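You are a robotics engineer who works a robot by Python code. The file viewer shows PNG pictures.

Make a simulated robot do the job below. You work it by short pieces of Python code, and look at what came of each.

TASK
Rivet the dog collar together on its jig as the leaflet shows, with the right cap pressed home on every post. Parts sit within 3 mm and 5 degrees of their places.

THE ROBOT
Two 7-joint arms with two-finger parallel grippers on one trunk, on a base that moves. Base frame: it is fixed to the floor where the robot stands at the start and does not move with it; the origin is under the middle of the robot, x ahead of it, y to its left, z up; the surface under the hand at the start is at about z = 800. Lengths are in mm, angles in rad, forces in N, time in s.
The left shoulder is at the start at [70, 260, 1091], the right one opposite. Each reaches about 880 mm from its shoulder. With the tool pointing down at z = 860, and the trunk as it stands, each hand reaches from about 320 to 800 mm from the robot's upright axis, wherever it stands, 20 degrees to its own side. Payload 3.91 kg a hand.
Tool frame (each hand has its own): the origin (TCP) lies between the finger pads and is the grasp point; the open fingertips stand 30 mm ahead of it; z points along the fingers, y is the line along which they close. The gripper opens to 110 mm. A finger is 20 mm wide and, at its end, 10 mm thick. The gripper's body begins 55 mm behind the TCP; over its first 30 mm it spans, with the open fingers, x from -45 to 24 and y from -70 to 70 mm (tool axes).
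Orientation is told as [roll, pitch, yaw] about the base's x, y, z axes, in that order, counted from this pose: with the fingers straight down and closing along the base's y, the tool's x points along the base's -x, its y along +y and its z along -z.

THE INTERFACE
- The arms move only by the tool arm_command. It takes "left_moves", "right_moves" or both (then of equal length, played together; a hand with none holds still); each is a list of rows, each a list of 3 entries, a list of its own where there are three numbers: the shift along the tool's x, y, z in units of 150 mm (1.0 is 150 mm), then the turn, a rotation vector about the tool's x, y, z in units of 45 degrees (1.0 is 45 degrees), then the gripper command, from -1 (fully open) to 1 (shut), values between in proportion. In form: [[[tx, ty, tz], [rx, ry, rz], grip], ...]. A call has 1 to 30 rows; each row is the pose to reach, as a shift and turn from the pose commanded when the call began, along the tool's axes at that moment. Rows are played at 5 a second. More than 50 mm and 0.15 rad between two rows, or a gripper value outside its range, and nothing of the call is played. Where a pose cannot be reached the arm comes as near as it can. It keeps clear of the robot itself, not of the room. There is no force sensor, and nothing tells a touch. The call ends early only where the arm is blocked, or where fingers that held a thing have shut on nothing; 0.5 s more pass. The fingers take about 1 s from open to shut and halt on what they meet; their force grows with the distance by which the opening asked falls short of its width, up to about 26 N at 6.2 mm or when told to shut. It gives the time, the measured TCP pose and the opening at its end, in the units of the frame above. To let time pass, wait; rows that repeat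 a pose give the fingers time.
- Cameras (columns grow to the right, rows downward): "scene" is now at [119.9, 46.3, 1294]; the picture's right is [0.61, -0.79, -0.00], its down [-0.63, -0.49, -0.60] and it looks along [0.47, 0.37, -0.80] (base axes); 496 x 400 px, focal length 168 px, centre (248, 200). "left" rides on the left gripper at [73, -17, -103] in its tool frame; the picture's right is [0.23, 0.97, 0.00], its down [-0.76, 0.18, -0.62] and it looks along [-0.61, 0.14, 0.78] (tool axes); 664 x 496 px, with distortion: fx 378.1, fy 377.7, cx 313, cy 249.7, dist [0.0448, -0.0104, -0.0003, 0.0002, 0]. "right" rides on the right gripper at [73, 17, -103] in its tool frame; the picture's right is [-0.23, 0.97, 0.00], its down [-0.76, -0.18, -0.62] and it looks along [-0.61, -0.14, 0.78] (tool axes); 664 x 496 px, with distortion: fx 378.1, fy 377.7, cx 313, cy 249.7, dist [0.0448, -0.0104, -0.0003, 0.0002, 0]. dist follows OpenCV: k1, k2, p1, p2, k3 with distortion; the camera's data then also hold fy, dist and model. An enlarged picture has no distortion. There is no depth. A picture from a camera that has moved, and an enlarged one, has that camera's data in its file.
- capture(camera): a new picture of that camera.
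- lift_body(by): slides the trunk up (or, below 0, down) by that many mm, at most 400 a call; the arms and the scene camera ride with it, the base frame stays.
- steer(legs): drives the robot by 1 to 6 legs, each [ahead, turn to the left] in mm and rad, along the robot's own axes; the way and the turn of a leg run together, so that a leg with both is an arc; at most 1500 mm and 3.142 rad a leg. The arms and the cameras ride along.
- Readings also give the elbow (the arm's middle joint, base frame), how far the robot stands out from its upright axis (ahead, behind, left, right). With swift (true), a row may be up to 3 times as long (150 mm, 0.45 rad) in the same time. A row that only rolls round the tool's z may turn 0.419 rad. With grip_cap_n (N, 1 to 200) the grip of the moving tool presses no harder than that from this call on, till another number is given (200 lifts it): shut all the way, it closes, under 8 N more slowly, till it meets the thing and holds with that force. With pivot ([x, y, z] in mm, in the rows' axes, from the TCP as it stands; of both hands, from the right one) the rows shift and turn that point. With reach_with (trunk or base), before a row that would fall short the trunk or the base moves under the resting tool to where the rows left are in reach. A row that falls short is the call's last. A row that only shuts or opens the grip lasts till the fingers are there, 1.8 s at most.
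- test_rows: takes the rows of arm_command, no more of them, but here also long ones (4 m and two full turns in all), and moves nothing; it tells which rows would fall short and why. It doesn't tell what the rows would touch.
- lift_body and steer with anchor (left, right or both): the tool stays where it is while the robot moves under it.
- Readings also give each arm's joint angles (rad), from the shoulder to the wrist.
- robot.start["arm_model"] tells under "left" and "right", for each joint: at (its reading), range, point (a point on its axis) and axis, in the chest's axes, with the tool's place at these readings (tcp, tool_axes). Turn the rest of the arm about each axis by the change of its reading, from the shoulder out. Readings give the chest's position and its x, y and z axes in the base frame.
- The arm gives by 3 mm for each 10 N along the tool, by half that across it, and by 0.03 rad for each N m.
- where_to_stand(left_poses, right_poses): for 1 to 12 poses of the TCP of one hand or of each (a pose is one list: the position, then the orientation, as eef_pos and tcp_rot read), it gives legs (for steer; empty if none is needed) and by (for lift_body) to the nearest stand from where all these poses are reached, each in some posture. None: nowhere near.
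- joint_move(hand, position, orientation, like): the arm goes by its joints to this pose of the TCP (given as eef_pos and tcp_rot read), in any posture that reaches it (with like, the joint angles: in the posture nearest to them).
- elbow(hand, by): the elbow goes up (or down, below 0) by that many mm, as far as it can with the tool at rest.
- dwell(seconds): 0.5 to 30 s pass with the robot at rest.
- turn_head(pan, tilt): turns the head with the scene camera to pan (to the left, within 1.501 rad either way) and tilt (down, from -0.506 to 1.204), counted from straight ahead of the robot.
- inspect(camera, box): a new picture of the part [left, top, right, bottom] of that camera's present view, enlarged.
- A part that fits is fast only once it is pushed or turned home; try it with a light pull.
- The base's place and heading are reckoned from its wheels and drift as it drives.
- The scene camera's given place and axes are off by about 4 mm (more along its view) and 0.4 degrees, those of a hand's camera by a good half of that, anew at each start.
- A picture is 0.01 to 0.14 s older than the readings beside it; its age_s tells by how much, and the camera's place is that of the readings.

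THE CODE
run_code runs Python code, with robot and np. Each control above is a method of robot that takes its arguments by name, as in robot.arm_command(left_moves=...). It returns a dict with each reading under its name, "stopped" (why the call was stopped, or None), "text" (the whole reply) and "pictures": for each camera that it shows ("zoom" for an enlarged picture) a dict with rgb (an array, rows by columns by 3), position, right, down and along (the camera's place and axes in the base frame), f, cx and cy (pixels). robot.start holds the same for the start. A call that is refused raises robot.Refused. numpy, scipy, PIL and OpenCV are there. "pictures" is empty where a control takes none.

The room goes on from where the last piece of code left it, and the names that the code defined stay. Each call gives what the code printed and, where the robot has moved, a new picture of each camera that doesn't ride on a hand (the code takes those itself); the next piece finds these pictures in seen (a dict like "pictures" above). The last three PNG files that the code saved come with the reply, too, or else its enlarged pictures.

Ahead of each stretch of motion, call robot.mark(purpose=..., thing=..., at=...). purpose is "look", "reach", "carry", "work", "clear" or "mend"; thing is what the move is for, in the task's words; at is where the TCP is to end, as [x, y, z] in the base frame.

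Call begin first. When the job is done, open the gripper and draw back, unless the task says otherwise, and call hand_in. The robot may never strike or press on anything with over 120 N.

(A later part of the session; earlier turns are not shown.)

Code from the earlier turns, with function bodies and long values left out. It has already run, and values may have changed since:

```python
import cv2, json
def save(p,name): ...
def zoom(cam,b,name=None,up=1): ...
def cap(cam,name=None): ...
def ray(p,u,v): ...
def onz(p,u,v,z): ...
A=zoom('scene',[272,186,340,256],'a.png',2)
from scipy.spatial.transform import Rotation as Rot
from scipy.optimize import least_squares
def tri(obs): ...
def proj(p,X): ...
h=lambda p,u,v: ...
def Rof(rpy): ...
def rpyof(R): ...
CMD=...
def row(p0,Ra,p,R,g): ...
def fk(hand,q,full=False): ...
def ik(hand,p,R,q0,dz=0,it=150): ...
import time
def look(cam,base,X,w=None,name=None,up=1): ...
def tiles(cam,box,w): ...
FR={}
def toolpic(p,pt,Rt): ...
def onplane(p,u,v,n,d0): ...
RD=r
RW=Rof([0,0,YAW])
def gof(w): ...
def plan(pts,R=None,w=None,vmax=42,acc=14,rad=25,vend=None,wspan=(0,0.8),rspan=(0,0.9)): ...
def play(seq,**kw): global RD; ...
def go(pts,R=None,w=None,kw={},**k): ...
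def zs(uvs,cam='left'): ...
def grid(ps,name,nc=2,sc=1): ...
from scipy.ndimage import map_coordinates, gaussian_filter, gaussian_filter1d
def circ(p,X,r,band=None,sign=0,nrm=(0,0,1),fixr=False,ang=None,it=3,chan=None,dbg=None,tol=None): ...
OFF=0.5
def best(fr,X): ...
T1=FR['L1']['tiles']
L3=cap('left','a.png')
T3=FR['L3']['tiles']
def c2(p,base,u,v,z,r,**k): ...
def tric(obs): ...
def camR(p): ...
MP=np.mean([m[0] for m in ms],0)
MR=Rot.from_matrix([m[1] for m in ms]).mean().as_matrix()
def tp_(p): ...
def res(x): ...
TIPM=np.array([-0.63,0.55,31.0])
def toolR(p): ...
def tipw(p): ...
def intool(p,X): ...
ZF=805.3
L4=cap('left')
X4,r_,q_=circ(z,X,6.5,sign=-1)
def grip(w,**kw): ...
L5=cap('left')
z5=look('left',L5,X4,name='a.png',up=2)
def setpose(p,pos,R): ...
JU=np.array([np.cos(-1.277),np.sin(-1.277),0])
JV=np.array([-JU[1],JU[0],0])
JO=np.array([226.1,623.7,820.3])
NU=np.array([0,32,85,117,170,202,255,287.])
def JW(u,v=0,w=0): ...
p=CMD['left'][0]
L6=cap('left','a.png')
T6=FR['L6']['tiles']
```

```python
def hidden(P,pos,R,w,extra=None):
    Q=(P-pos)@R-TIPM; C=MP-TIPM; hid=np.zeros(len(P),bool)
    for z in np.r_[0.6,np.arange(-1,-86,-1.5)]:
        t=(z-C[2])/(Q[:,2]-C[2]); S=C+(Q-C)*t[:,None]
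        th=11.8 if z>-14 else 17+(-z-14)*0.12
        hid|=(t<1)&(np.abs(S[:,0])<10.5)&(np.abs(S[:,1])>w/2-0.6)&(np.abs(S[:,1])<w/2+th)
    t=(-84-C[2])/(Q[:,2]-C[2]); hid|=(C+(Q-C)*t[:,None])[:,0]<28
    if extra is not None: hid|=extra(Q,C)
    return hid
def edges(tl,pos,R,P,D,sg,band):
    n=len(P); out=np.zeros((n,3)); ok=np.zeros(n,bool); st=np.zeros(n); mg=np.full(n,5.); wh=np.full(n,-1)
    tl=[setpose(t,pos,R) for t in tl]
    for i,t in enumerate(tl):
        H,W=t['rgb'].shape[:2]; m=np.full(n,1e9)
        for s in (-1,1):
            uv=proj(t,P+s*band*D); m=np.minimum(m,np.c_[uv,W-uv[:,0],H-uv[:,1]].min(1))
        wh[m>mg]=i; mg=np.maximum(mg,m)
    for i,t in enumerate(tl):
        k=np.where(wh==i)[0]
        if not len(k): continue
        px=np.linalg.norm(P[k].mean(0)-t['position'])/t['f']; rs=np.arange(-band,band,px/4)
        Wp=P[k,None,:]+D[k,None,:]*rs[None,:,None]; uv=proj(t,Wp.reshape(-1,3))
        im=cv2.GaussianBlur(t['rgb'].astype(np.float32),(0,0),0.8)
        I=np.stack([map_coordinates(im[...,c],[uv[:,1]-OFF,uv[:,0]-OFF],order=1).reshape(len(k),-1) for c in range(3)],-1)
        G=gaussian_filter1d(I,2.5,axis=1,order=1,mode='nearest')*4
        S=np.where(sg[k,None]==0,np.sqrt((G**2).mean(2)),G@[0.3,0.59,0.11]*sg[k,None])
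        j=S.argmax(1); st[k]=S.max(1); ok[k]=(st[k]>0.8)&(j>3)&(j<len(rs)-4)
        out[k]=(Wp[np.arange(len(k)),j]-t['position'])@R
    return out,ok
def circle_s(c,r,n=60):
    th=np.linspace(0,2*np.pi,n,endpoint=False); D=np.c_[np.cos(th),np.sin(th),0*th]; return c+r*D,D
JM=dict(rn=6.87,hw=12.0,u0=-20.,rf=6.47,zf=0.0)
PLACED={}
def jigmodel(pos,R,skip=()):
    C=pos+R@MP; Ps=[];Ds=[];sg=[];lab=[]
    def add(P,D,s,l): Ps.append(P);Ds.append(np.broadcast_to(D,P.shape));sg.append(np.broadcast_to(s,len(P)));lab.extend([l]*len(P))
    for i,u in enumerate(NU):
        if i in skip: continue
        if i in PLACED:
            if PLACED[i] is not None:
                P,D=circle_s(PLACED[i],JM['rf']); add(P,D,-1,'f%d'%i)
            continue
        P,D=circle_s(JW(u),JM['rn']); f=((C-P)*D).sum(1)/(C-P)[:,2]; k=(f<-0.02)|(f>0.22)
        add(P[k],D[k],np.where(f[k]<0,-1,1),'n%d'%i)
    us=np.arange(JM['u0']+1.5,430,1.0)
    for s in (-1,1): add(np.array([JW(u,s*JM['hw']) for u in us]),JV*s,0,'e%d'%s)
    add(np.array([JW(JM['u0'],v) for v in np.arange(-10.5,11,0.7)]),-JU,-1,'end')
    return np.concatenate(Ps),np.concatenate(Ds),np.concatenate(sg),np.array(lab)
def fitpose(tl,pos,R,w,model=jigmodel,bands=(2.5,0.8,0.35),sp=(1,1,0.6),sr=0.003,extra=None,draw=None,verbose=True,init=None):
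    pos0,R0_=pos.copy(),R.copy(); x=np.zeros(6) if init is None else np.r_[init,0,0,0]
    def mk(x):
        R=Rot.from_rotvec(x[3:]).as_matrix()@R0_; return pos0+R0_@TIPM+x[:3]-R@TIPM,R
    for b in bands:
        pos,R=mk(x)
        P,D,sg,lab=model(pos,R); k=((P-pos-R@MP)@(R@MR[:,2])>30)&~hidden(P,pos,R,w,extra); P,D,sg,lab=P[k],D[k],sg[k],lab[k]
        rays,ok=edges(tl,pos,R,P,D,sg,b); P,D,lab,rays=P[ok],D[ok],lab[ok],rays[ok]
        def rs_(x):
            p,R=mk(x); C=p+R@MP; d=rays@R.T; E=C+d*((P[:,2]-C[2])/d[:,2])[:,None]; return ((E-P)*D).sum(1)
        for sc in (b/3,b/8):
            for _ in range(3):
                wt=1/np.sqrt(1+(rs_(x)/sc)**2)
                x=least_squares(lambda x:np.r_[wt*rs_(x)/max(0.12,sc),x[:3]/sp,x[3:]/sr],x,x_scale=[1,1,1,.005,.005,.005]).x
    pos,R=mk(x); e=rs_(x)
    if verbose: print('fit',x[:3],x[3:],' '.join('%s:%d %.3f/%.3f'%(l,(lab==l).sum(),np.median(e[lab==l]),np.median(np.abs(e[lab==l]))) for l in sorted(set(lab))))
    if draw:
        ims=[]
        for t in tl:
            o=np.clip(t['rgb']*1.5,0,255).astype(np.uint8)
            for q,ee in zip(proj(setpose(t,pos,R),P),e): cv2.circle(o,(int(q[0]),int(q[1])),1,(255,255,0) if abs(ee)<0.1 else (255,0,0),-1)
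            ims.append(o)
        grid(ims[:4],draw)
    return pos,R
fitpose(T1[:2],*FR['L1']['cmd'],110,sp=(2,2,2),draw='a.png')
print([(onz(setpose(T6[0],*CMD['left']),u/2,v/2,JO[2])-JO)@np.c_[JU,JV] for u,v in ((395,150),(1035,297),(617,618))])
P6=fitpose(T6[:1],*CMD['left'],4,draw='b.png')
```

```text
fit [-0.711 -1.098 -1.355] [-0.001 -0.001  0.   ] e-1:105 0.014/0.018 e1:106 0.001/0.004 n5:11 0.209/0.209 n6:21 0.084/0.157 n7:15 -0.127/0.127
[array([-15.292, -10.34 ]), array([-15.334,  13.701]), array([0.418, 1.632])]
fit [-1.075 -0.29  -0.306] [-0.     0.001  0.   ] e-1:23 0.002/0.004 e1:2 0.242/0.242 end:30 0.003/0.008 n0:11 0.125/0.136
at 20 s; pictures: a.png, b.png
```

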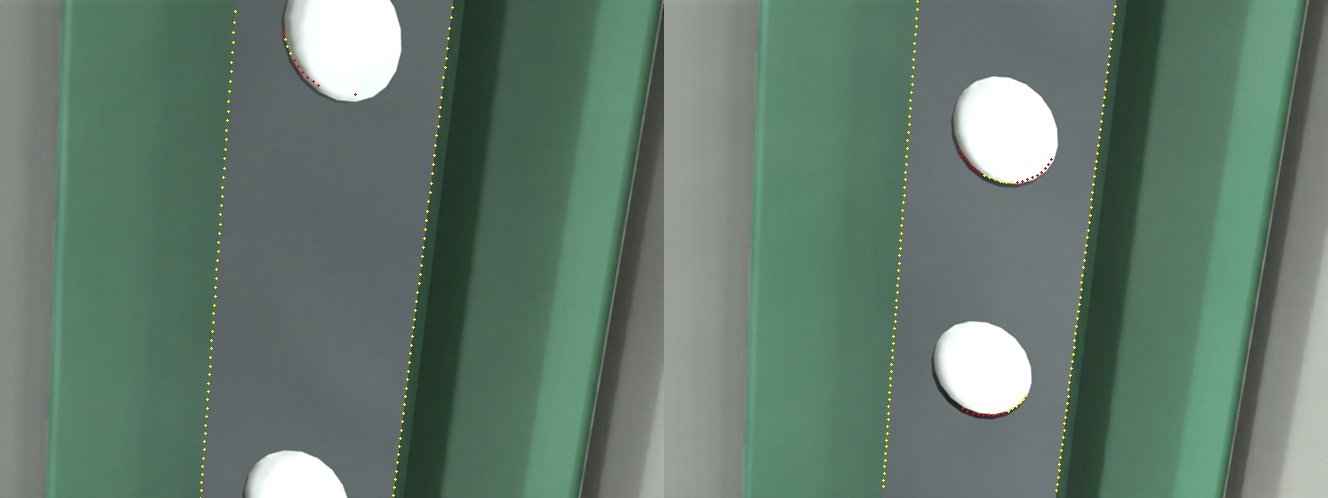

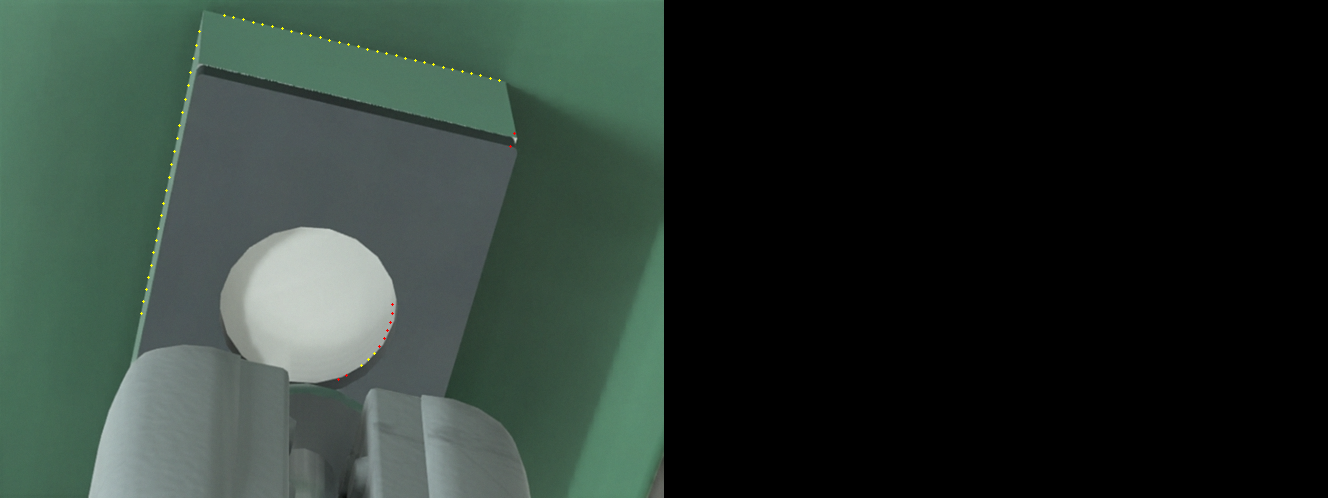

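```python
JM.update(u0=-16.)
def jigmodel(pos,R,skip=()):
    C=pos+R@MP; Ps=[];Ds=[];sg=[];lab=[]
    def add(P,D,s,l): Ps.append(P);Ds.append(np.broadcast_to(D,P.shape));sg.append(np.broadcast_to(s,len(P)));lab.extend([l]*len(P))
    for i,u in enumerate(NU):
        if i in skip: continue
        if i in PLACED:
            if PLACED[i] is not None:
                P,D=circle_s(PLACED[i],JM['rf']); add(P,D,-1,'f%d'%i)
            continue
        P,D=circle_s(JW(u),JM['rn']); f=((C-P)*D).sum(1)/(C-P)[:,2]
        k=f>0.02; add(P[k],D[k],-1,'n%d'%i)
        k=f<-0.22; add(P[k],D[k],1,'m%d'%i)
    us=np.arange(JM['u0']+1.5,430,1.0)
    for s in (-1,1): add(np.array([JW(u,s*JM['hw'],-1.5 if ((C-JO)@JV)*s>12 else 0) for u in us]),JV*s,1 if s<0 else 0,'e%d'%s)
    add(np.array([JW(JM['u0'],v) for v in np.arange(-10.5,11,0.7)]),-JU,-1,'end')
    return np.concatenate(Ps),np.concatenate(Ds),np.concatenate(sg),np.array(lab)
fitpose(T1[:2],*FR['L1']['cmd'],110,sp=(2,2,2),draw='a.png')
P6=fitpose(T6[:1],*CMD['left'],4,draw='b.png')
# held post, in a level frame at the commanded pose
def intip(X,pos,R): return R.T@(X-pos)-TIPM
dbg=[]
c=FR['L4']['cmd']; t=setpose(FR['L4']['tiles'][0],*c)
a=circ(t,X4,6.5,sign=-1,dbg=dbg); b=circ(t,a[0]+[0,0,11.9],1.15,sign=-1,band=0.8,dbg=dbg); print(intip(a[0],*c),a[1],intip(b[0],*c),b[1])
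t=setpose(FR['L5']['tiles'][0],*c); b=circ(t,b[0]+0.5*JV,1.15,sign=-1,band=0.6,fixr=True,dbg=dbg); print(intip(b[0],*c),b[1:]); hp=intip(b[0],*c)
c=CMD['left']; t=setpose(T6[1],*c); b=circ(t,c[0]+c[1]@(TIPM+hp),1.15,sign=0,band=0.3,fixr=True,dbg=dbg); print(intip(b[0],*c),b[1:])
grid(dbg,'c.png',4)
```

```text
fit [-0.711 -1.098 -1.355] [-0.001 -0.001  0.   ] e-1:105 0.014/0.018 e1:106 0.001/0.004 n5:11 0.209/0.209 n6:21 0.084/0.157 n7:15 -0.127/0.127
fit [-1.208  0.178 -0.205] [-0.     0.001  0.001] e-1:19 0.002/0.003 end:31 0.003/0.003 n0:6 0.138/0.138
[ 1.542 -0.591  2.   ] 6.48066259449955 [ 1.723 -0.649 -9.9  ] 1.137005735712002
[ 0.943 -0.062 -9.9  ] (1.15, np.float64(0.5916666666666667))
[ 0.96  -0.038 -9.9  ] (1.15, np.float64(0.6416666666666667))
at 20 s; pictures: a.png, b.png, c.png
```

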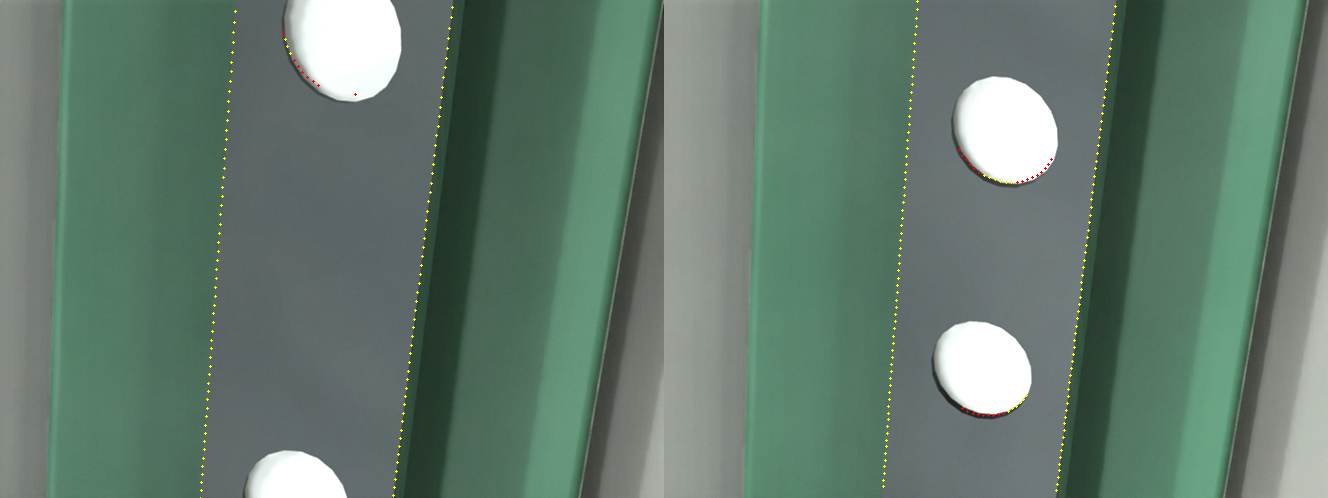

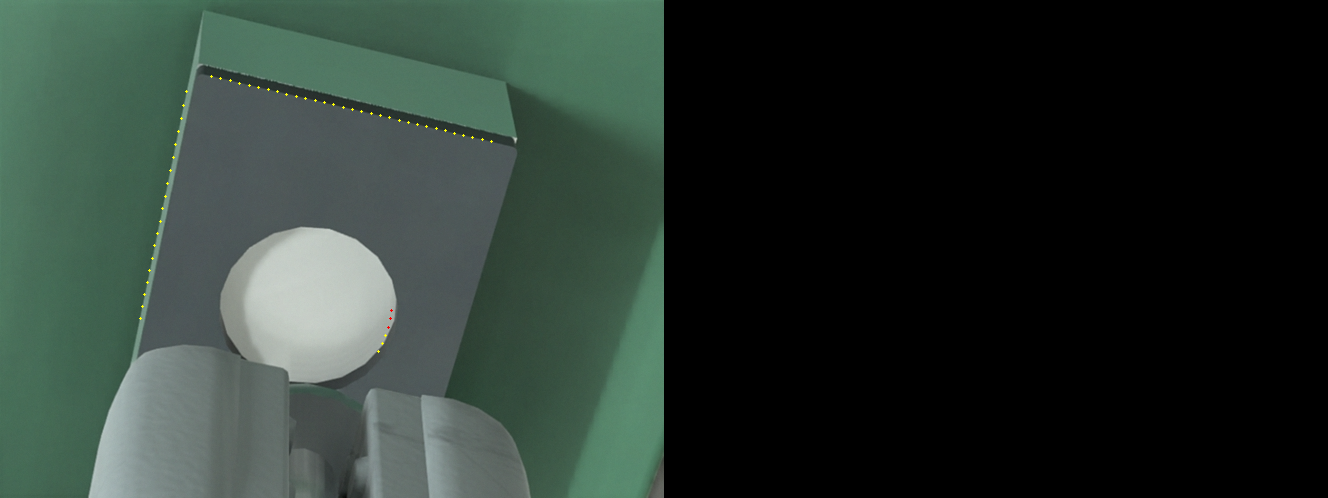

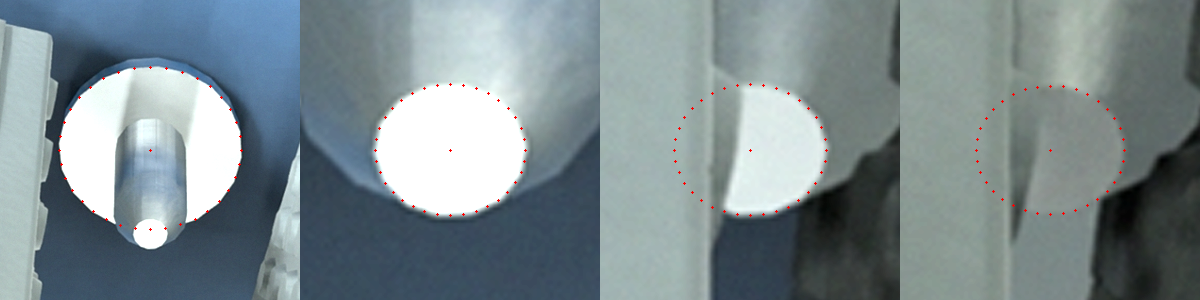

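```python
P1f=fitpose(T1[:2],*FR['L1']['cmd'],110,model=jigmodel,sp=(2,2,2),draw='a.png')
P6=fitpose(T6[:1],*CMD['left'],4,model=jigmodel,draw='b.png')
def flowpose(pa,pb,pose,uvz):
    a=setpose(pa,*pose); ga=cv2.cvtColor(pa['rgb'],cv2.COLOR_RGB2GRAY); gb=cv2.cvtColor(pb['rgb'],cv2.COLOR_RGB2GRAY)
    uv=np.array(uvz,np.float32)[:,:2].copy(); uv2,stt,err=cv2.calcOpticalFlowPyrLK(ga,gb,uv.reshape(-1,1,2),None,winSize=(31,31),maxLevel=2,criteria=(3,50,0.001)); uv2=uv2.reshape(-1,2)
    X=np.array([onz(a,u,v,z) for u,v,z in uvz])
    def f(x):
        R=Rot.from_rotvec(x[3:]).as_matrix()@pose[1]; p=pose[0]+pose[1]@TIPM+x[:3]-R@TIPM
        return np.r_[(proj(setpose(pb,p,R),X)-uv2).ravel()/0.05,x[3:]/0.003]
    s=least_squares(f,np.zeros(6),x_scale=[1,1,1,.005,.005,.005]); print(uv2-uv,s.x,s.fun[:-3]*0.05)
flowpose(L4,L5,FR['L4']['cmd'],[(221,71,803),(418,202,806),(442,277,811),(528,222,812),(572,301,812),(652,247,810)])
```

```text
fit [-0.54   0.037  0.961] [0.001 0.001 0.   ] e-1:1 0.005/0.005 e1:107 -0.013/0.014 m6:18 -0.063/0.063 m7:21 -0.014/0.027 n5:12 0.038/0.065 n6:27 0.021/0.023 n7:28 -0.059/0.059
fit [-1.496 -0.305 -1.319] [0.    0.001 0.001] e-1:19 0.019/0.019 e1:19 0.021/0.021 end:31 0.015/0.015 m0:4 -0.074/0.074 n0:27 -0.045/0.045
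[[1.202 2.159]
 [0.115 1.515]
 [0.048 1.279]
 [0.459 1.514]
 [0.588 1.446]
 [0.327 1.792]] [-0.547  0.509  0.14  -0.     0.004 -0.001] [-0.056 -0.011  0.164 -0.057  0.248 -0.    -0.287  0.063 -0.161  0.078  0.121 -0.062]
at 20 s; pictures: a.png, b.png
```

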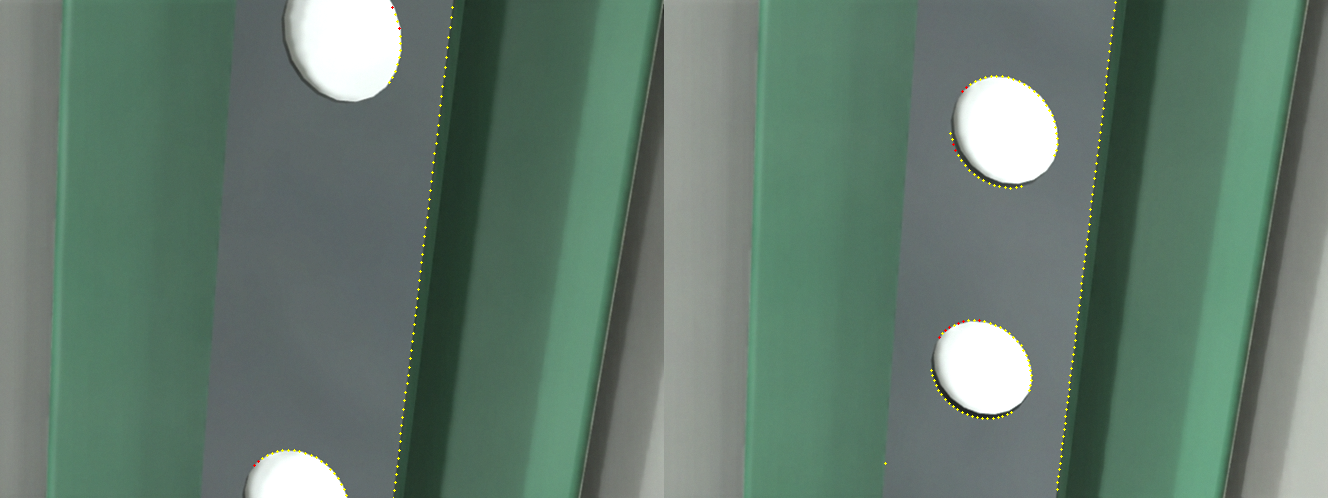

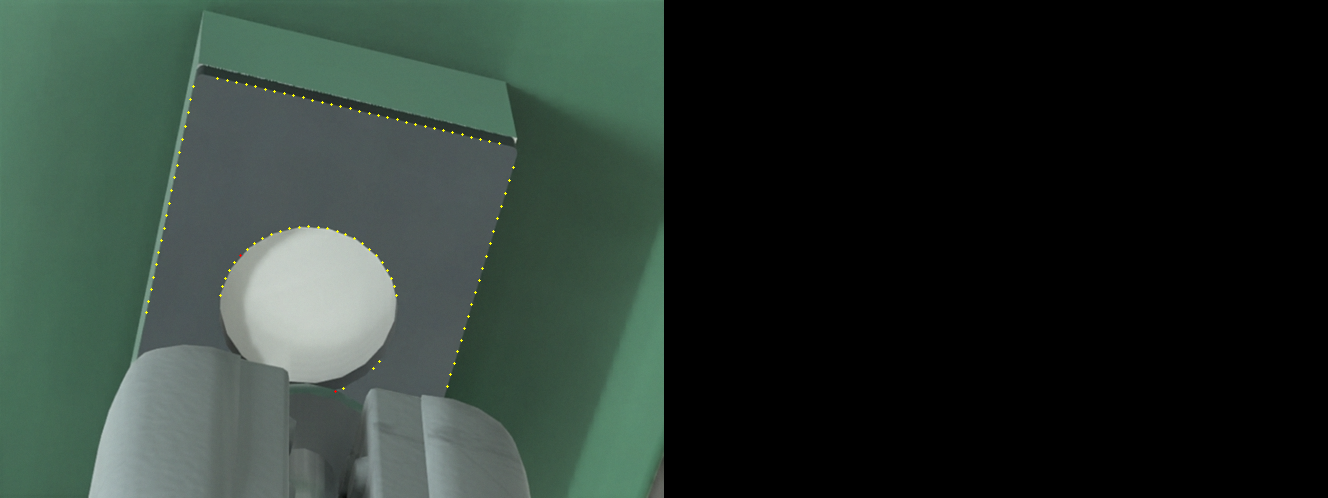

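```python
JM.update(rn=6.81)
_jm=jigmodel
def jigm(pos,R,skip=()):
    P,D,sg,lab=_jm(pos,R,skip); sg=sg.copy()
    if ((pos+R@MP-JO)@JV)>-13: sg[lab=='e-1']=0
    return P,D,sg,lab
P6=fitpose(T6[:1],*CMD['left'],4,model=jigm)
def W_(pose,hp): return pose[0]+pose[1]@(TIPM+np.array(hp))
HP=np.array([0.8,0.0,3.6])
d=JW(0,0,2.5)-W_(P6,HP); print(d)
r=go([CMD['left'][0]+d],vmax=12,acc=4)
L7=cap('left'); FR['L7']=dict(base=L7,rd=RD,cmd=CMD['left'],tiles=zs([(320,168)]))
P7=fitpose(FR['L7']['tiles'],*CMD['left'],4,model=lambda p,R:jigm(p,R,(0,)),init=P6[0]-FR['L6']['cmd'][0],bands=(1.2,0.6,0.3),sp=(2,2,2),draw='b.png')
def JC(X): return (X-JO)@np.c_[JU,JV,[0,0,1]]
print(JC(W_(P7,HP))); grid(FR['L7']['tiles'],'a.png',1,2)
```

```text
fit [-1.497 -0.291 -1.28 ] [-0.     0.001  0.001] e-1:19 0.022/0.022 e1:19 0.020/0.020 end:31 0.003/0.004 m0:5 0.017/0.021 n0:27 0.002/0.018
[  1.023  -0.029 -23.62 ]
t 21.2 cmd [227.123 623.671 858.68 ] read [226.9, 622.9, 857.5] [0.0, 0.004, -1.277] w 3.9 q [1.196, 1.583, -2.15, 1.738, -0.616, -0.134, 0.38]
fit [-1.14  -0.184 -0.738] [-0.     0.001  0.001] e-1:9 0.003/0.003 e1:8 0.002/0.009 end:31 0.003/0.014
[0.    0.373 3.042]
at 21 s; pictures: scene, b.png, a.png
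```

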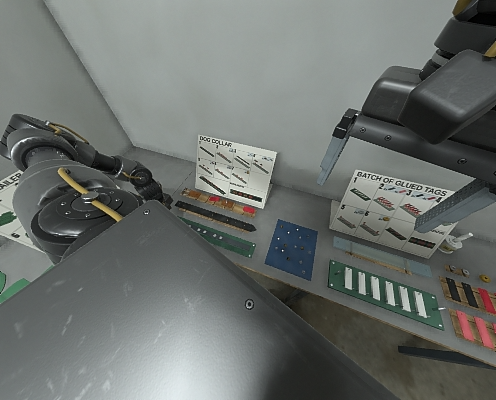

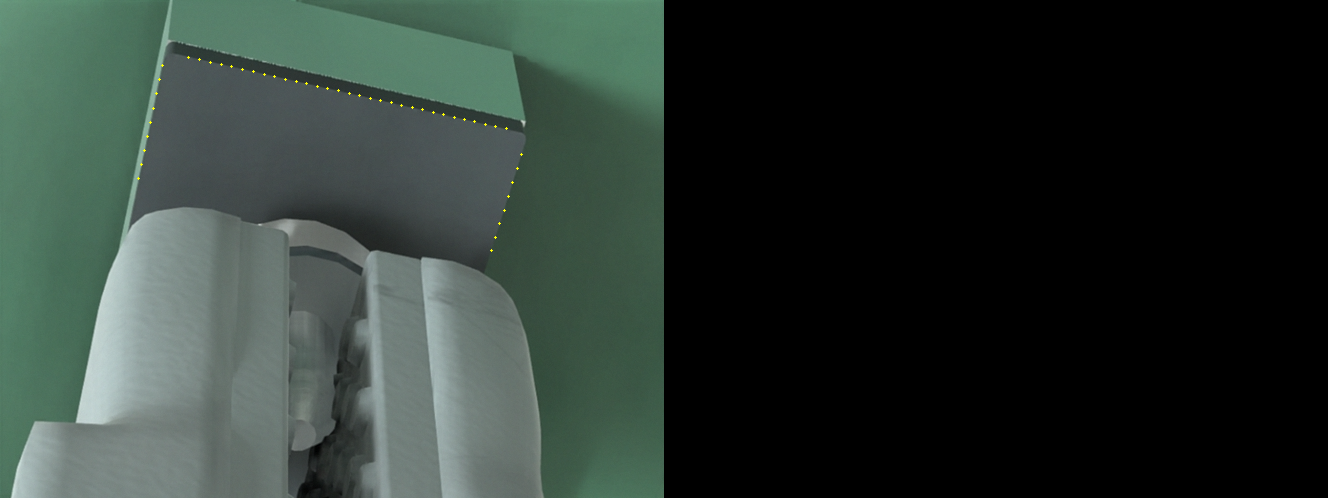

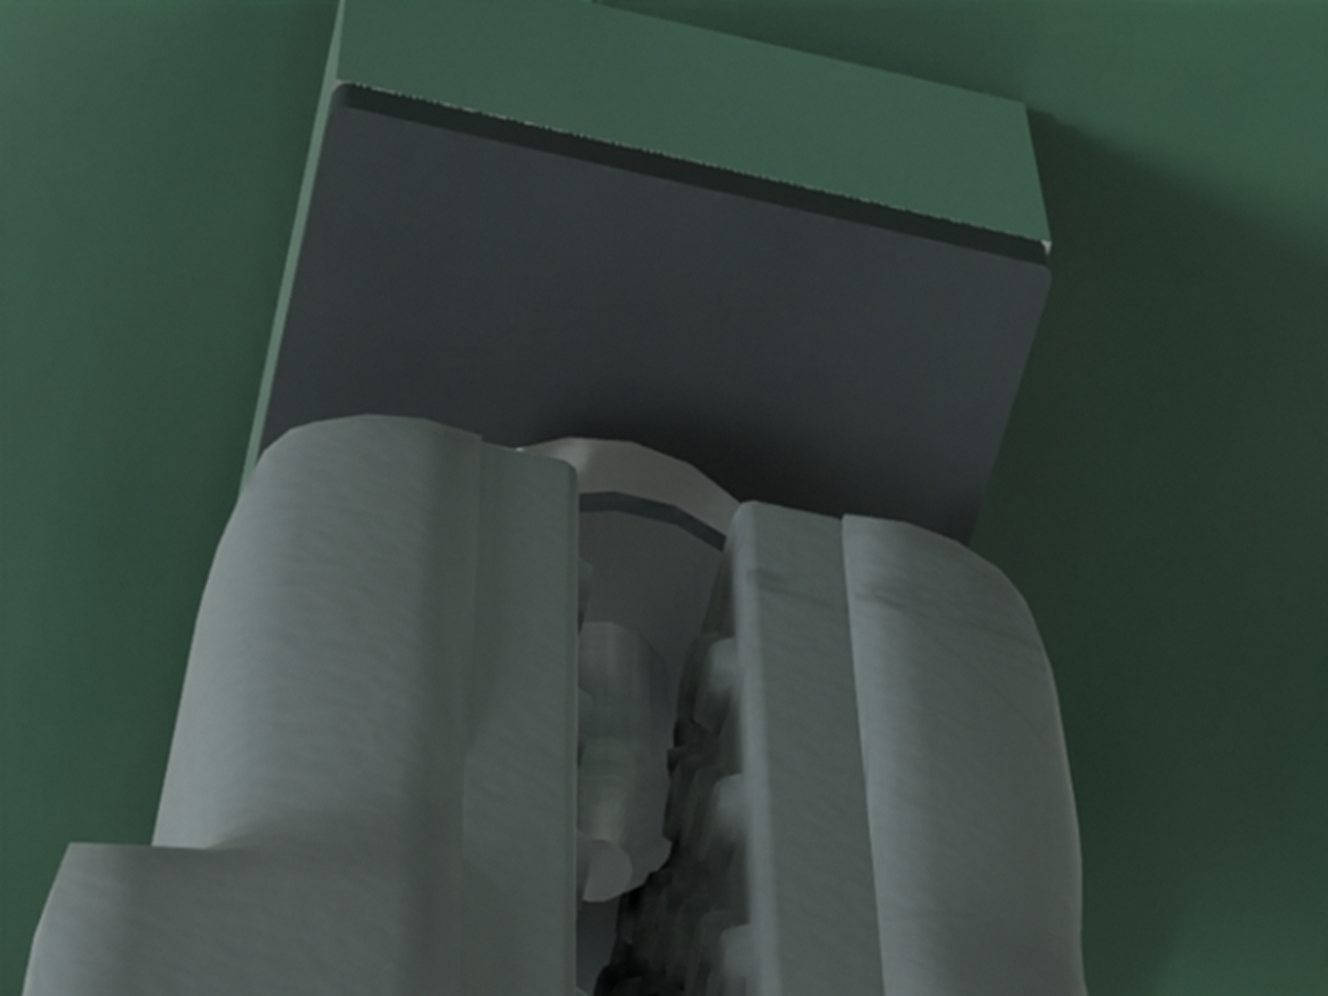

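```python
def arcfit(t,pose,hp,r=6.47,sg=-1,band=0.35,a=(-0.3,0.3)):
    th=np.linspace(*a,25); D=np.outer(np.cos(th),pose[1][:,0])+np.outer(np.sin(th),pose[1][:,1]); P=W_(pose,hp)+r*D
    rays,ok=edges([t],*pose,P,D,np.full(len(P),sg),band); C=pose[0]+pose[1]@MP; d=rays[ok]@pose[1].T
    E=C+d*((P[ok,2]-C[2])/d[:,2])[:,None]; e=((E-P[ok])*D[ok]).sum(1); return np.median(e),ok.sum(),e.std()
print(arcfit(FR['L7']['tiles'][0],CMD['left'],[0.8,0,2.1]),arcfit(FR['L7']['tiles'][0],CMD['left'],[0.8,0,3.6],sg=1))
e=JC(W_(P7,HP)); p=CMD['left'][0]-JU*e[0]-JV*e[1]; Zv=np.array([0,0,1.])
r=play([(p-Zv*0.7,RW,0),(p-Zv*1.7,RW,0),(p-Zv*2.7,RW,0),(p-Zv*3.7,RW,0),(p-Zv*(e[2]+1.5),RW,0)])
def frame(name,uvs):
    FR[name]=dict(rd=RD,cmd=CMD['left'],tiles=zs(uvs)); return FR[name]['tiles']
t=frame('L8',[(320,168)])
P8=fitpose(t,*CMD['left'],4,model=lambda p,R:jigm(p,R,(0,)),init=P7[0]-FR['L7']['cmd'][0],bands=(1.2,0.6,0.3),sp=(2,2,2))
print(JC(W_(P8,HP))); grid(t,'a.png',1,2)
```

```text
(np.float64(0.06692888856476989), np.int64(25), np.float64(0.025366825250946863)) (np.float64(0.003299791377015147), np.int64(25), np.float64(0.02401976707173001))
t 22.5 cmd [226.766 623.563 854.138] read [225.8, 623.6, 853.8] [0.0, 0.004, -1.277] w 3.9 q [1.183, 1.571, -2.159, 1.728, -0.597, -0.133, 0.384]
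fit [-0.705 -0.732 -0.947] [-0.     0.001  0.001] e-1:7 0.009/0.009 e1:7 0.010/0.010 end:31 -0.006/0.010
[ 0.651  0.258 -1.709]
at 23 s; pictures: scene, a.png
```

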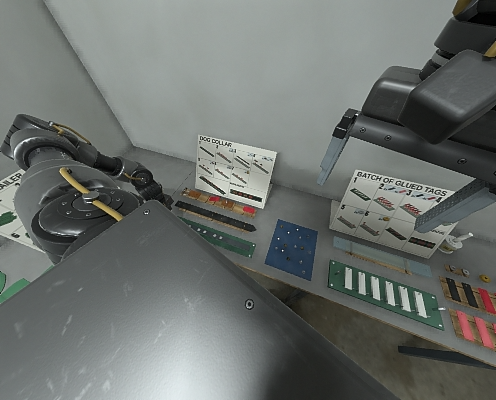

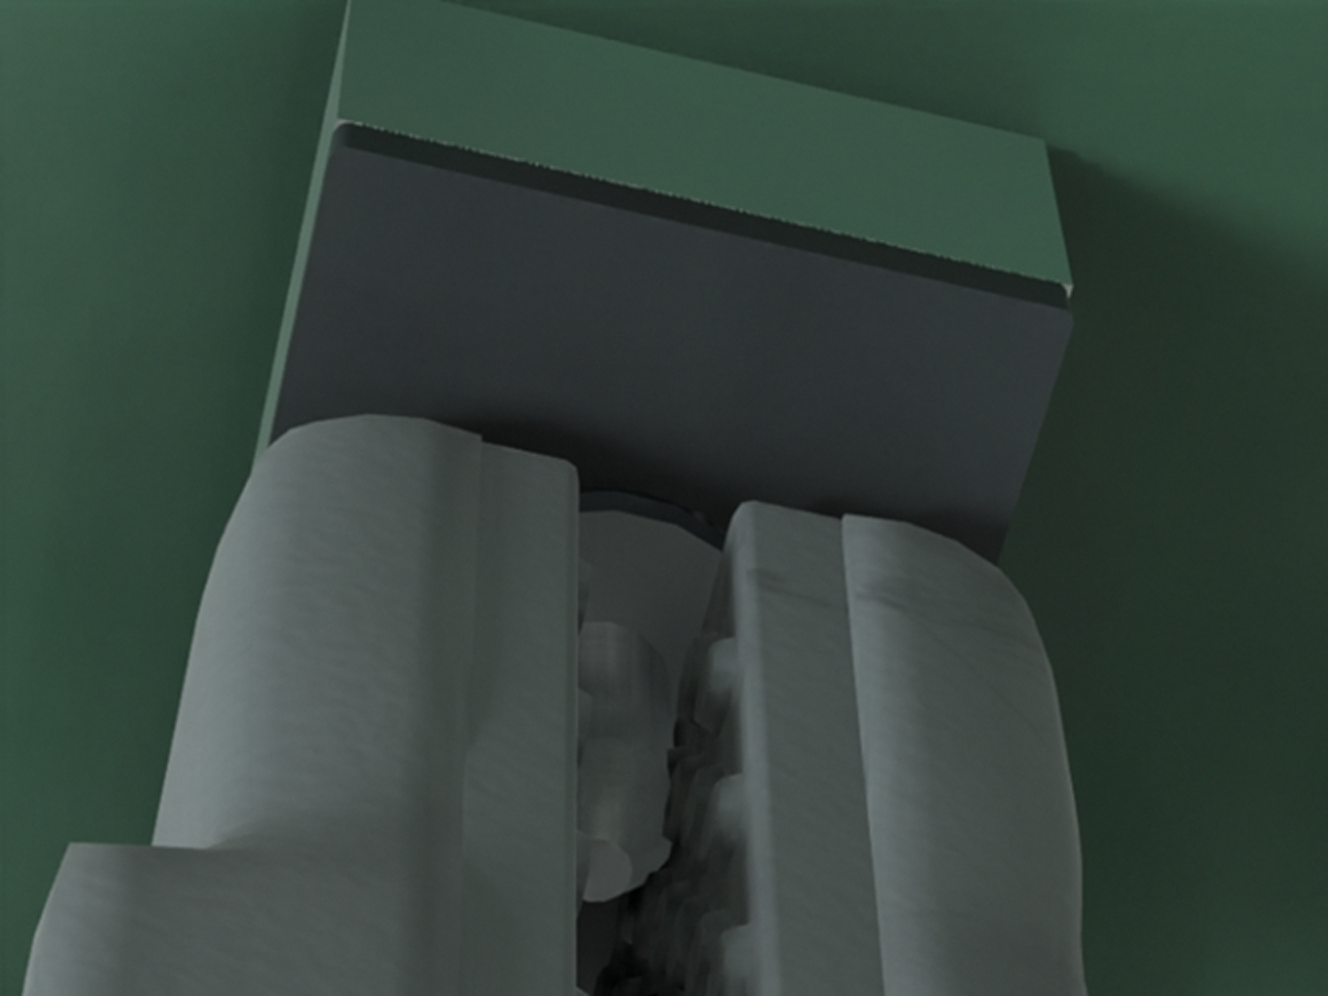

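```python
robot.mark(purpose='clear',thing='rivet post in nest 1',at=list(map(float,CMD['left'][0])))
r=grip(18)
t=frame('L9',[(320,168),(350,60),(425,50)])
P9=fitpose(t[:1],*CMD['left'],18,model=lambda p,R:jigm(p,R,(0,)),init=P8[0]-FR['L8']['cmd'][0],bands=(1.2,0.6,0.3),sp=(2,2,2))
dbg=[]; tt=setpose(t[0],*P9)
a=circ(tt,JW(0),6.5,sign=-1,dbg=dbg); b=circ(tt,a[0]+[0,0,12],1.15,sign=0,band=0.6,dbg=dbg); print(JC(a[0]),a[1:],JC(b[0]),b[1:],JC(W_(P9,HP)))
grid(t[:1],'a.png',1,2); grid(dbg,'b.png')
```

```text
t 23.3 cmd [226.766 623.563 854.138] read [225.4, 624.1, 853.4] [-0.002, 0.004, -1.277] w 17.8 q [1.182, 1.569, -2.159, 1.726, -0.595, -0.131, 0.384]
fit [-1.126 -0.223 -1.312] [-0.     0.001  0.001] e-1:6 0.003/0.003 e1:6 0.005/0.008 end:31 -0.007/0.010
[-0.146 -0.018  0.   ] (np.float64(6.50093866044377), np.float64(0.875)) [-0.343 -0.12  12.   ] (np.float64(1.137995385762402), np.float64(0.7916666666666666)) [ 0.041  0.003 -2.073]
at 23 s; pictures: scene, a.png, b.png
```

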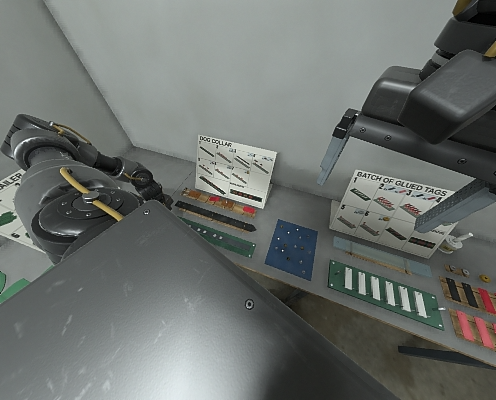

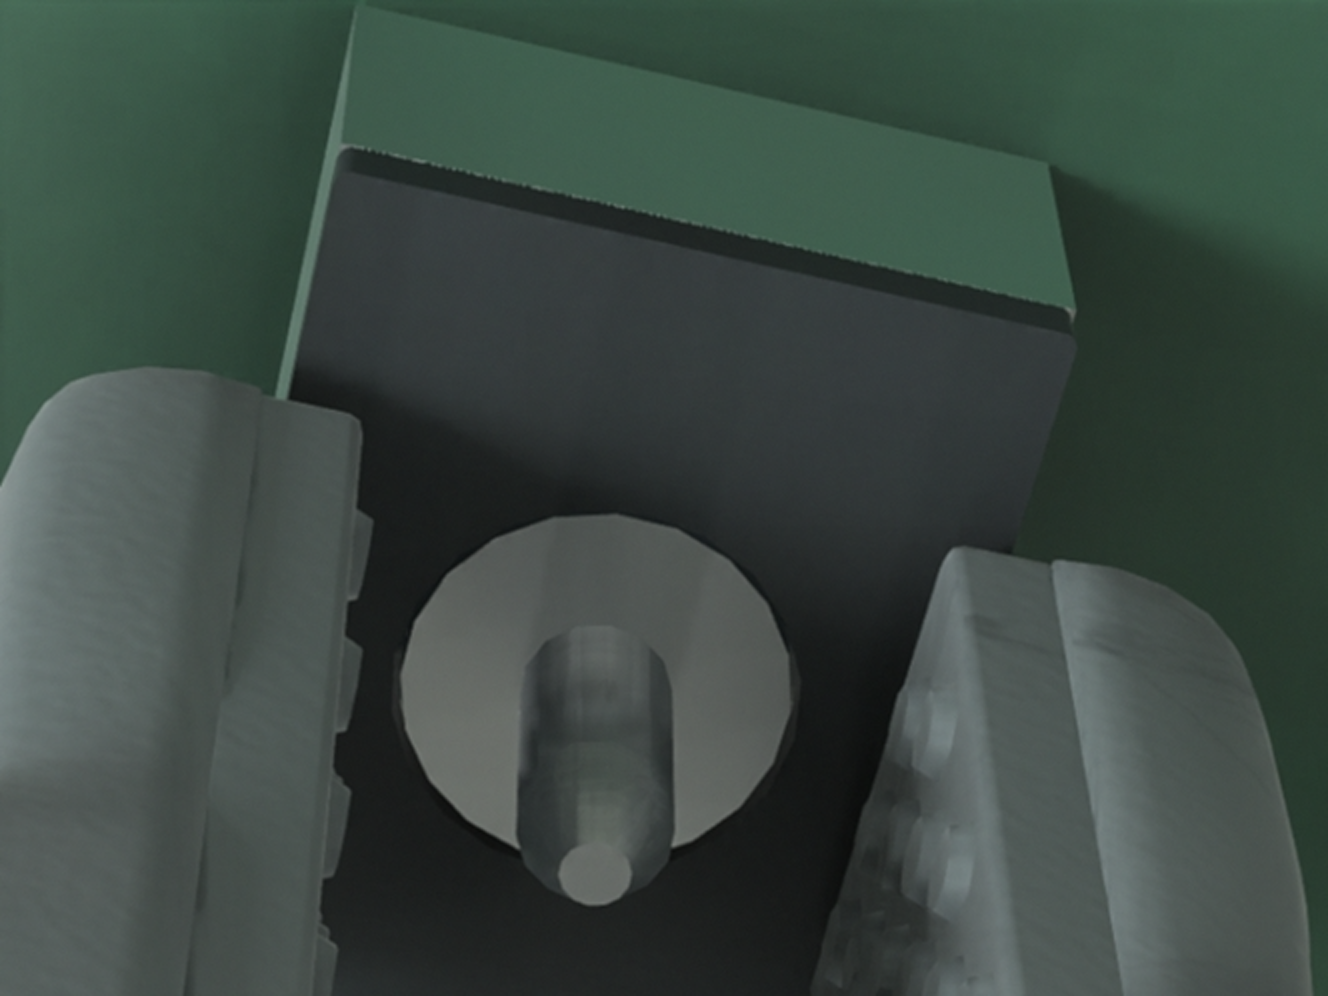

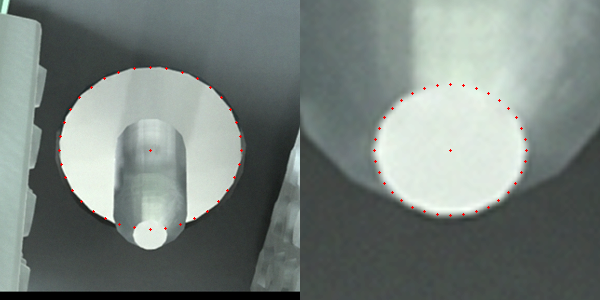

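```python
JM.update(rf=6.51); PLACED[0]=JW(0,0,-0.3)
postsA=[(242,510),(270,383),(562,364),(621,247),(744,229),(780,440),(661,580),(718,724)]
spikeA=[(474,512),(417,324),(348,72),(686,361)]
domeA=[(373,412),(302,250),(450,170),(581,131)]
L3c=setpose(L3,*FR['L3']['cmd']); F3=dict(tiles=[setpose(t,*FR['L3']['cmd']) for t in T3])
dbg=[]
# spike geometry from the close view
t=F3['tiles'][4]
base=circ(t,onz(t,981-664,213,803.8),6.5,sign=1,ang=(1.0,3.6),chan=(0,0,1),fixr=True,dbg=dbg); print('spike base',base)
for z in (809,810,811): print(z,circ(t,np.r_[base[0][:2],z],6.5,sign=-1,ang=(0.9,3.9),chan=(1,0,0),band=1.5,dbg=dbg))
for z in (818,819,820,821): print(z,onz(t,1016.5-664,313,z))
t=F3['tiles'][6]
base=circ(t,onz(t,984-664,718-498,803.8),6.5,sign=0,ang=(1.5,4.0),band=0.8,fixr=True,dbg=dbg); print('dome base',base)
for z in (809,810,811): print(z,circ(t,np.r_[base[0][:2],z],6.5,sign=-1,ang=(1.3,4.3),chan=(1,0,0),band=1.5,dbg=dbg))
grid(dbg,'a.png',4)
src=[onz(*h(A,*postsA[i]),ZF)[:2] for i in (0,1,3)]+[onz(*h(A,*spikeA[i]),819.5)[:2] for i in (0,1,2)]
dst=[onz(L3c,*uv,ZF)[:2] for uv in ((312,138),(398.5,155),(471,306.5))]+[onz(L3c,*uv,819.5)[:2] for uv in ((312.5,256),(426,237.5),(627,210))]
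M_,_=cv2.estimateAffinePartial2D(np.array(src),np.array(dst),ransacReprojThreshold=5); print(M_,np.array(src)@M_[:,:2].T+M_[:,2]-dst)
mp=lambda uv,z:onz(*h(A,*uv),z)[:2]@M_[:,:2].T+M_[:,2]
POST=[mp(uv,ZF) for uv in postsA]; SPK=[mp(uv,819.5) for uv in spikeA]; DOM=[mp(uv,811) for uv in domeA]
for n,l in (('post',POST),('spike',SPK),('dome',DOM)):
    for x in l: print(n,x,JC(np.r_[x,0])[:2])
```

```text
spike base (array([465.181,  94.074, 803.8  ]), 6.5, np.float64(0.6777777777777778))
809 (array([465.935,  93.353, 809.   ]), np.float64(7.06605426294194), np.float64(1.0))
810 (array([465.284,  93.787, 810.   ]), np.float64(7.024005698016254), np.float64(1.0))
811 (array([464.635,  94.221, 811.   ]), np.float64(6.984369513520966), np.float64(1.0))
818 [466.549  92.835 818.   ]
819 [465.86   93.295 819.   ]
820 [465.171  93.755 820.   ]
821 [464.481  94.215 821.   ]
dome base (array([474.814, 135.377, 803.8  ]), 6.5, np.float64(0.7666666666666667))
809 (array([475.701, 134.995, 809.   ]), np.float64(7.027904424608522), np.float64(0.9444444444444444))
810 (array([474.996, 135.187, 810.   ]), np.float64(6.98829920333194), np.float64(0.9444444444444444))
811 (array([474.291, 135.381, 811.   ]), np.float64(6.948918989783863), np.float64(0.9444444444444444))
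[[ 1.031  0.007 -6.706]
 [-0.007  1.031 -3.247]] [[ 0.369 -0.265]
 [ 0.4    0.419]
 [ 0.376 -0.277]
 [-0.36   0.192]
 [-0.419 -0.3  ]
 [-0.366  0.232]]
post [388.849 105.509] [543.117   5.713]
post [430.733 120.048] [541.33   50.013]
post [489.95  52.87] [622.779  87.239]
post [541.285  56.252] [634.408 137.353]
post [571.437  27.924] [670.253 158.01 ]
post [504.43   -9.301] [686.479  83.095]
post [441.01    0.834] [658.412  25.327]
post [410.706 -27.922] [677.16  -12.006]
spike [419.544  51.798] [603.416  19.539]
spike [465.947  92.957] [577.459  75.873]
spike [540.745 156.055] [538.725 165.738]
spike [502.086  23.98 ] [653.945  90.489]
dome [436.738  90.1  ] [571.734  47.088]
dome [475.19  135.017] [539.877  96.9  ]
dome [531.536 112.29 ] [577.947 144.25 ]
dome [571.871  85.367] [615.398 175.06 ]
at 23 s; pictures: a.png
```

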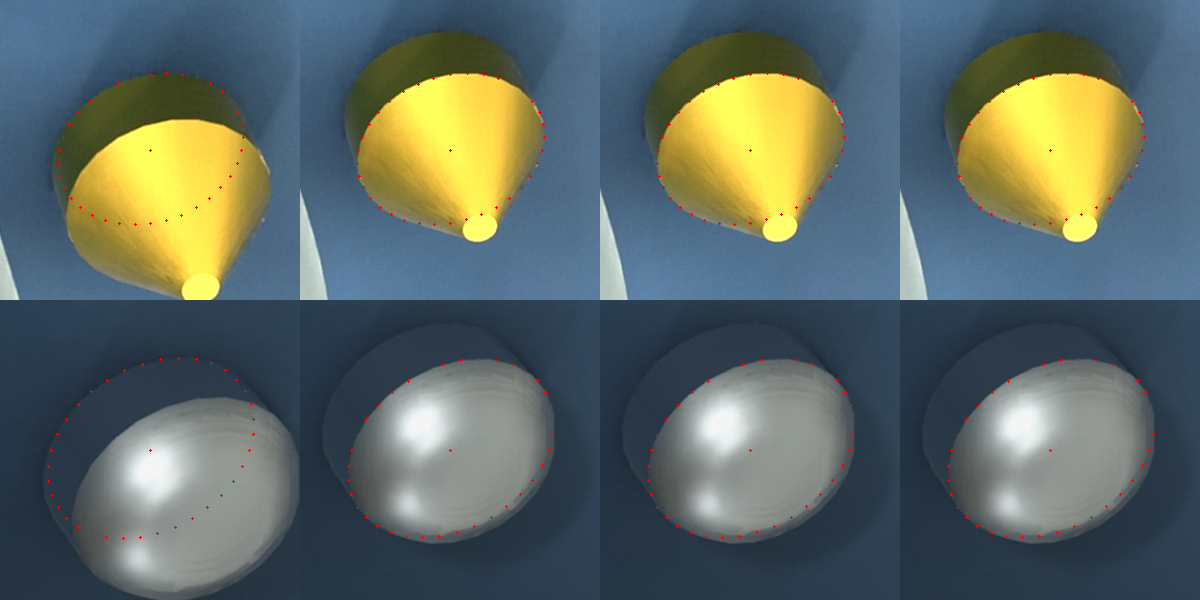

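```python
L_=lambda p:[float(round(x,1)) for x in p]
MID=[(320,172)]
OFFJ=[P9[0]-FR['L9']['cmd'][0]]
def see_post(X,show=None):
    time.sleep(0.5)
    t=zs([(318,185)])[0]; c=CMD['left']; tt=setpose(t,*c); dbg=[]
    a=circ(tt,X,6.5,sign=-1,dbg=dbg,band=3); hp=intip(a[0],*c); C=MP-TIPM
    hp2=C+(hp-C)*6.505/a[1]; print('post in hand frame',hp,'r',round(a[1],3),'q',round(a[2],2),'by size',hp2)
    if show: grid([t],show)
    return hp2
def reach_post(i,depth=2.2):
    X=np.r_[POST[i],ZF]; tgt=X-RW@(TIPM+[2,0,depth]); p=CMD['left'][0]
    robot.mark(purpose='reach',thing='rivet post %d on the mat'%(i+1),at=L_(tgt))
    go([np.r_[p[:2],905],np.r_[tgt[:2],895],tgt],R=RW,w=18,rad=35)
    return see_post(X,'a.png')
def held_post(hp):
    time.sleep(0.3)
    t=zs([(318,185)])[0]; c=CMD['left']
    e=arcfit(t,c,[hp[0],0,hp[2]],r=6.5,band=1.3); hp=np.array([hp[0]+e[0],0,hp[2]])
    b=circ(setpose(t,*c),W_(c,hp+[0.2,-0.07,-12]),1.14,sign=0,band=0.35,fixr=True); print('arc',e,'flange',hp,'tip',intip(b[0],*c),round(b[2],2))
    return hp+[0,0,1.5]
def jigpose(k,w,draw=None):
    time.sleep(0.5)
    c=CMD['left']; uvs=list(MID)
    if k>0: uvs.append(tuple(proj(setpose(L6,c[0]+OFFJ[-1],c[1]),JW(NU[k-1]))[0]))
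    t=zs(uvs)
    def ex(Q,C):
        return np.zeros(len(Q),bool)
    P=fitpose(t,*c,w,model=lambda p,R:jigm(p,R,tuple(range(k,8))),init=OFFJ[-1],bands=(2,0.7,0.3),sp=(2,2,2),draw=draw)
    OFFJ.append(W_(P,[0,0,0])-W_(c,[0,0,0])); return P,t
def carry_post(k,HP,hgt=2.5):
    tgt=JW(NU[k],0,hgt)-RW@(TIPM+HP)-OFFJ[-1]; p=CMD['left'][0]
    robot.mark(purpose='carry',thing='rivet post to nest %d of the jig'%(k+1),at=L_(tgt-Zv*(hgt+1.5)))
    seq=plan([np.r_[p[:2],895],np.r_[tgt[:2],905],tgt+Zv*3],rad=35)+[(tgt+Zv*0.8,RW,0),(tgt,RW,0)]
    play(seq)
    P,t=jigpose(k,4,'b.png'); e=JC(W_(P,HP))-[NU[k],0,0]; print('hover error',e); return e
hp=reach_post(1)
assert abs(hp[1])<1.3 and 1<hp[2]<4
grip(0); HP=held_post(hp)
e=carry_post(1,HP)
```

```text
t 27.4 cmd [430.602 118.578 838.5  ] read [431.6, 117.5, 838.8] [-0.002, 0.005, -1.277] w 17.8 q [1.22, 0.265, -1.929, 1.662, -1.148, -0.38, 1.67]
post in hand frame [ 2.984 -0.22   2.2  ] r 6.467 q 0.88 by size [ 2.567 -0.117  3.007]
t 28.2 cmd [430.602 118.578 838.5  ] read [431.4, 118.0, 839.1] [-0.005, 0.0, -1.275] w 3.4 q [1.222, 0.267, -1.927, 1.663, -1.15, -0.379, 1.67]
arc (np.float64(-0.16473563103775127), np.int64(25), np.float64(0.02574290125236228)) flange [2.402 0.    3.007] tip [ 2.576 -0.136 -8.993] 0.7
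t 32.5 cmd [236.459 591.433 859.619] read [235.1, 592.9, 860.1] [-0.002, -0.001, -1.276] w 3.4 q [1.089, 1.557, -2.028, 1.822, -0.641, -0.209, 0.457]
fit [-0.646 -0.011 -0.814] [-0.    -0.     0.001] e-1:38 0.007/0.008 e1:42 -0.003/0.009 f0:60 -0.021/0.025
hover error [-0.062  0.5    2.996]
at 33 s; pictures: scene, a.png, b.png
```

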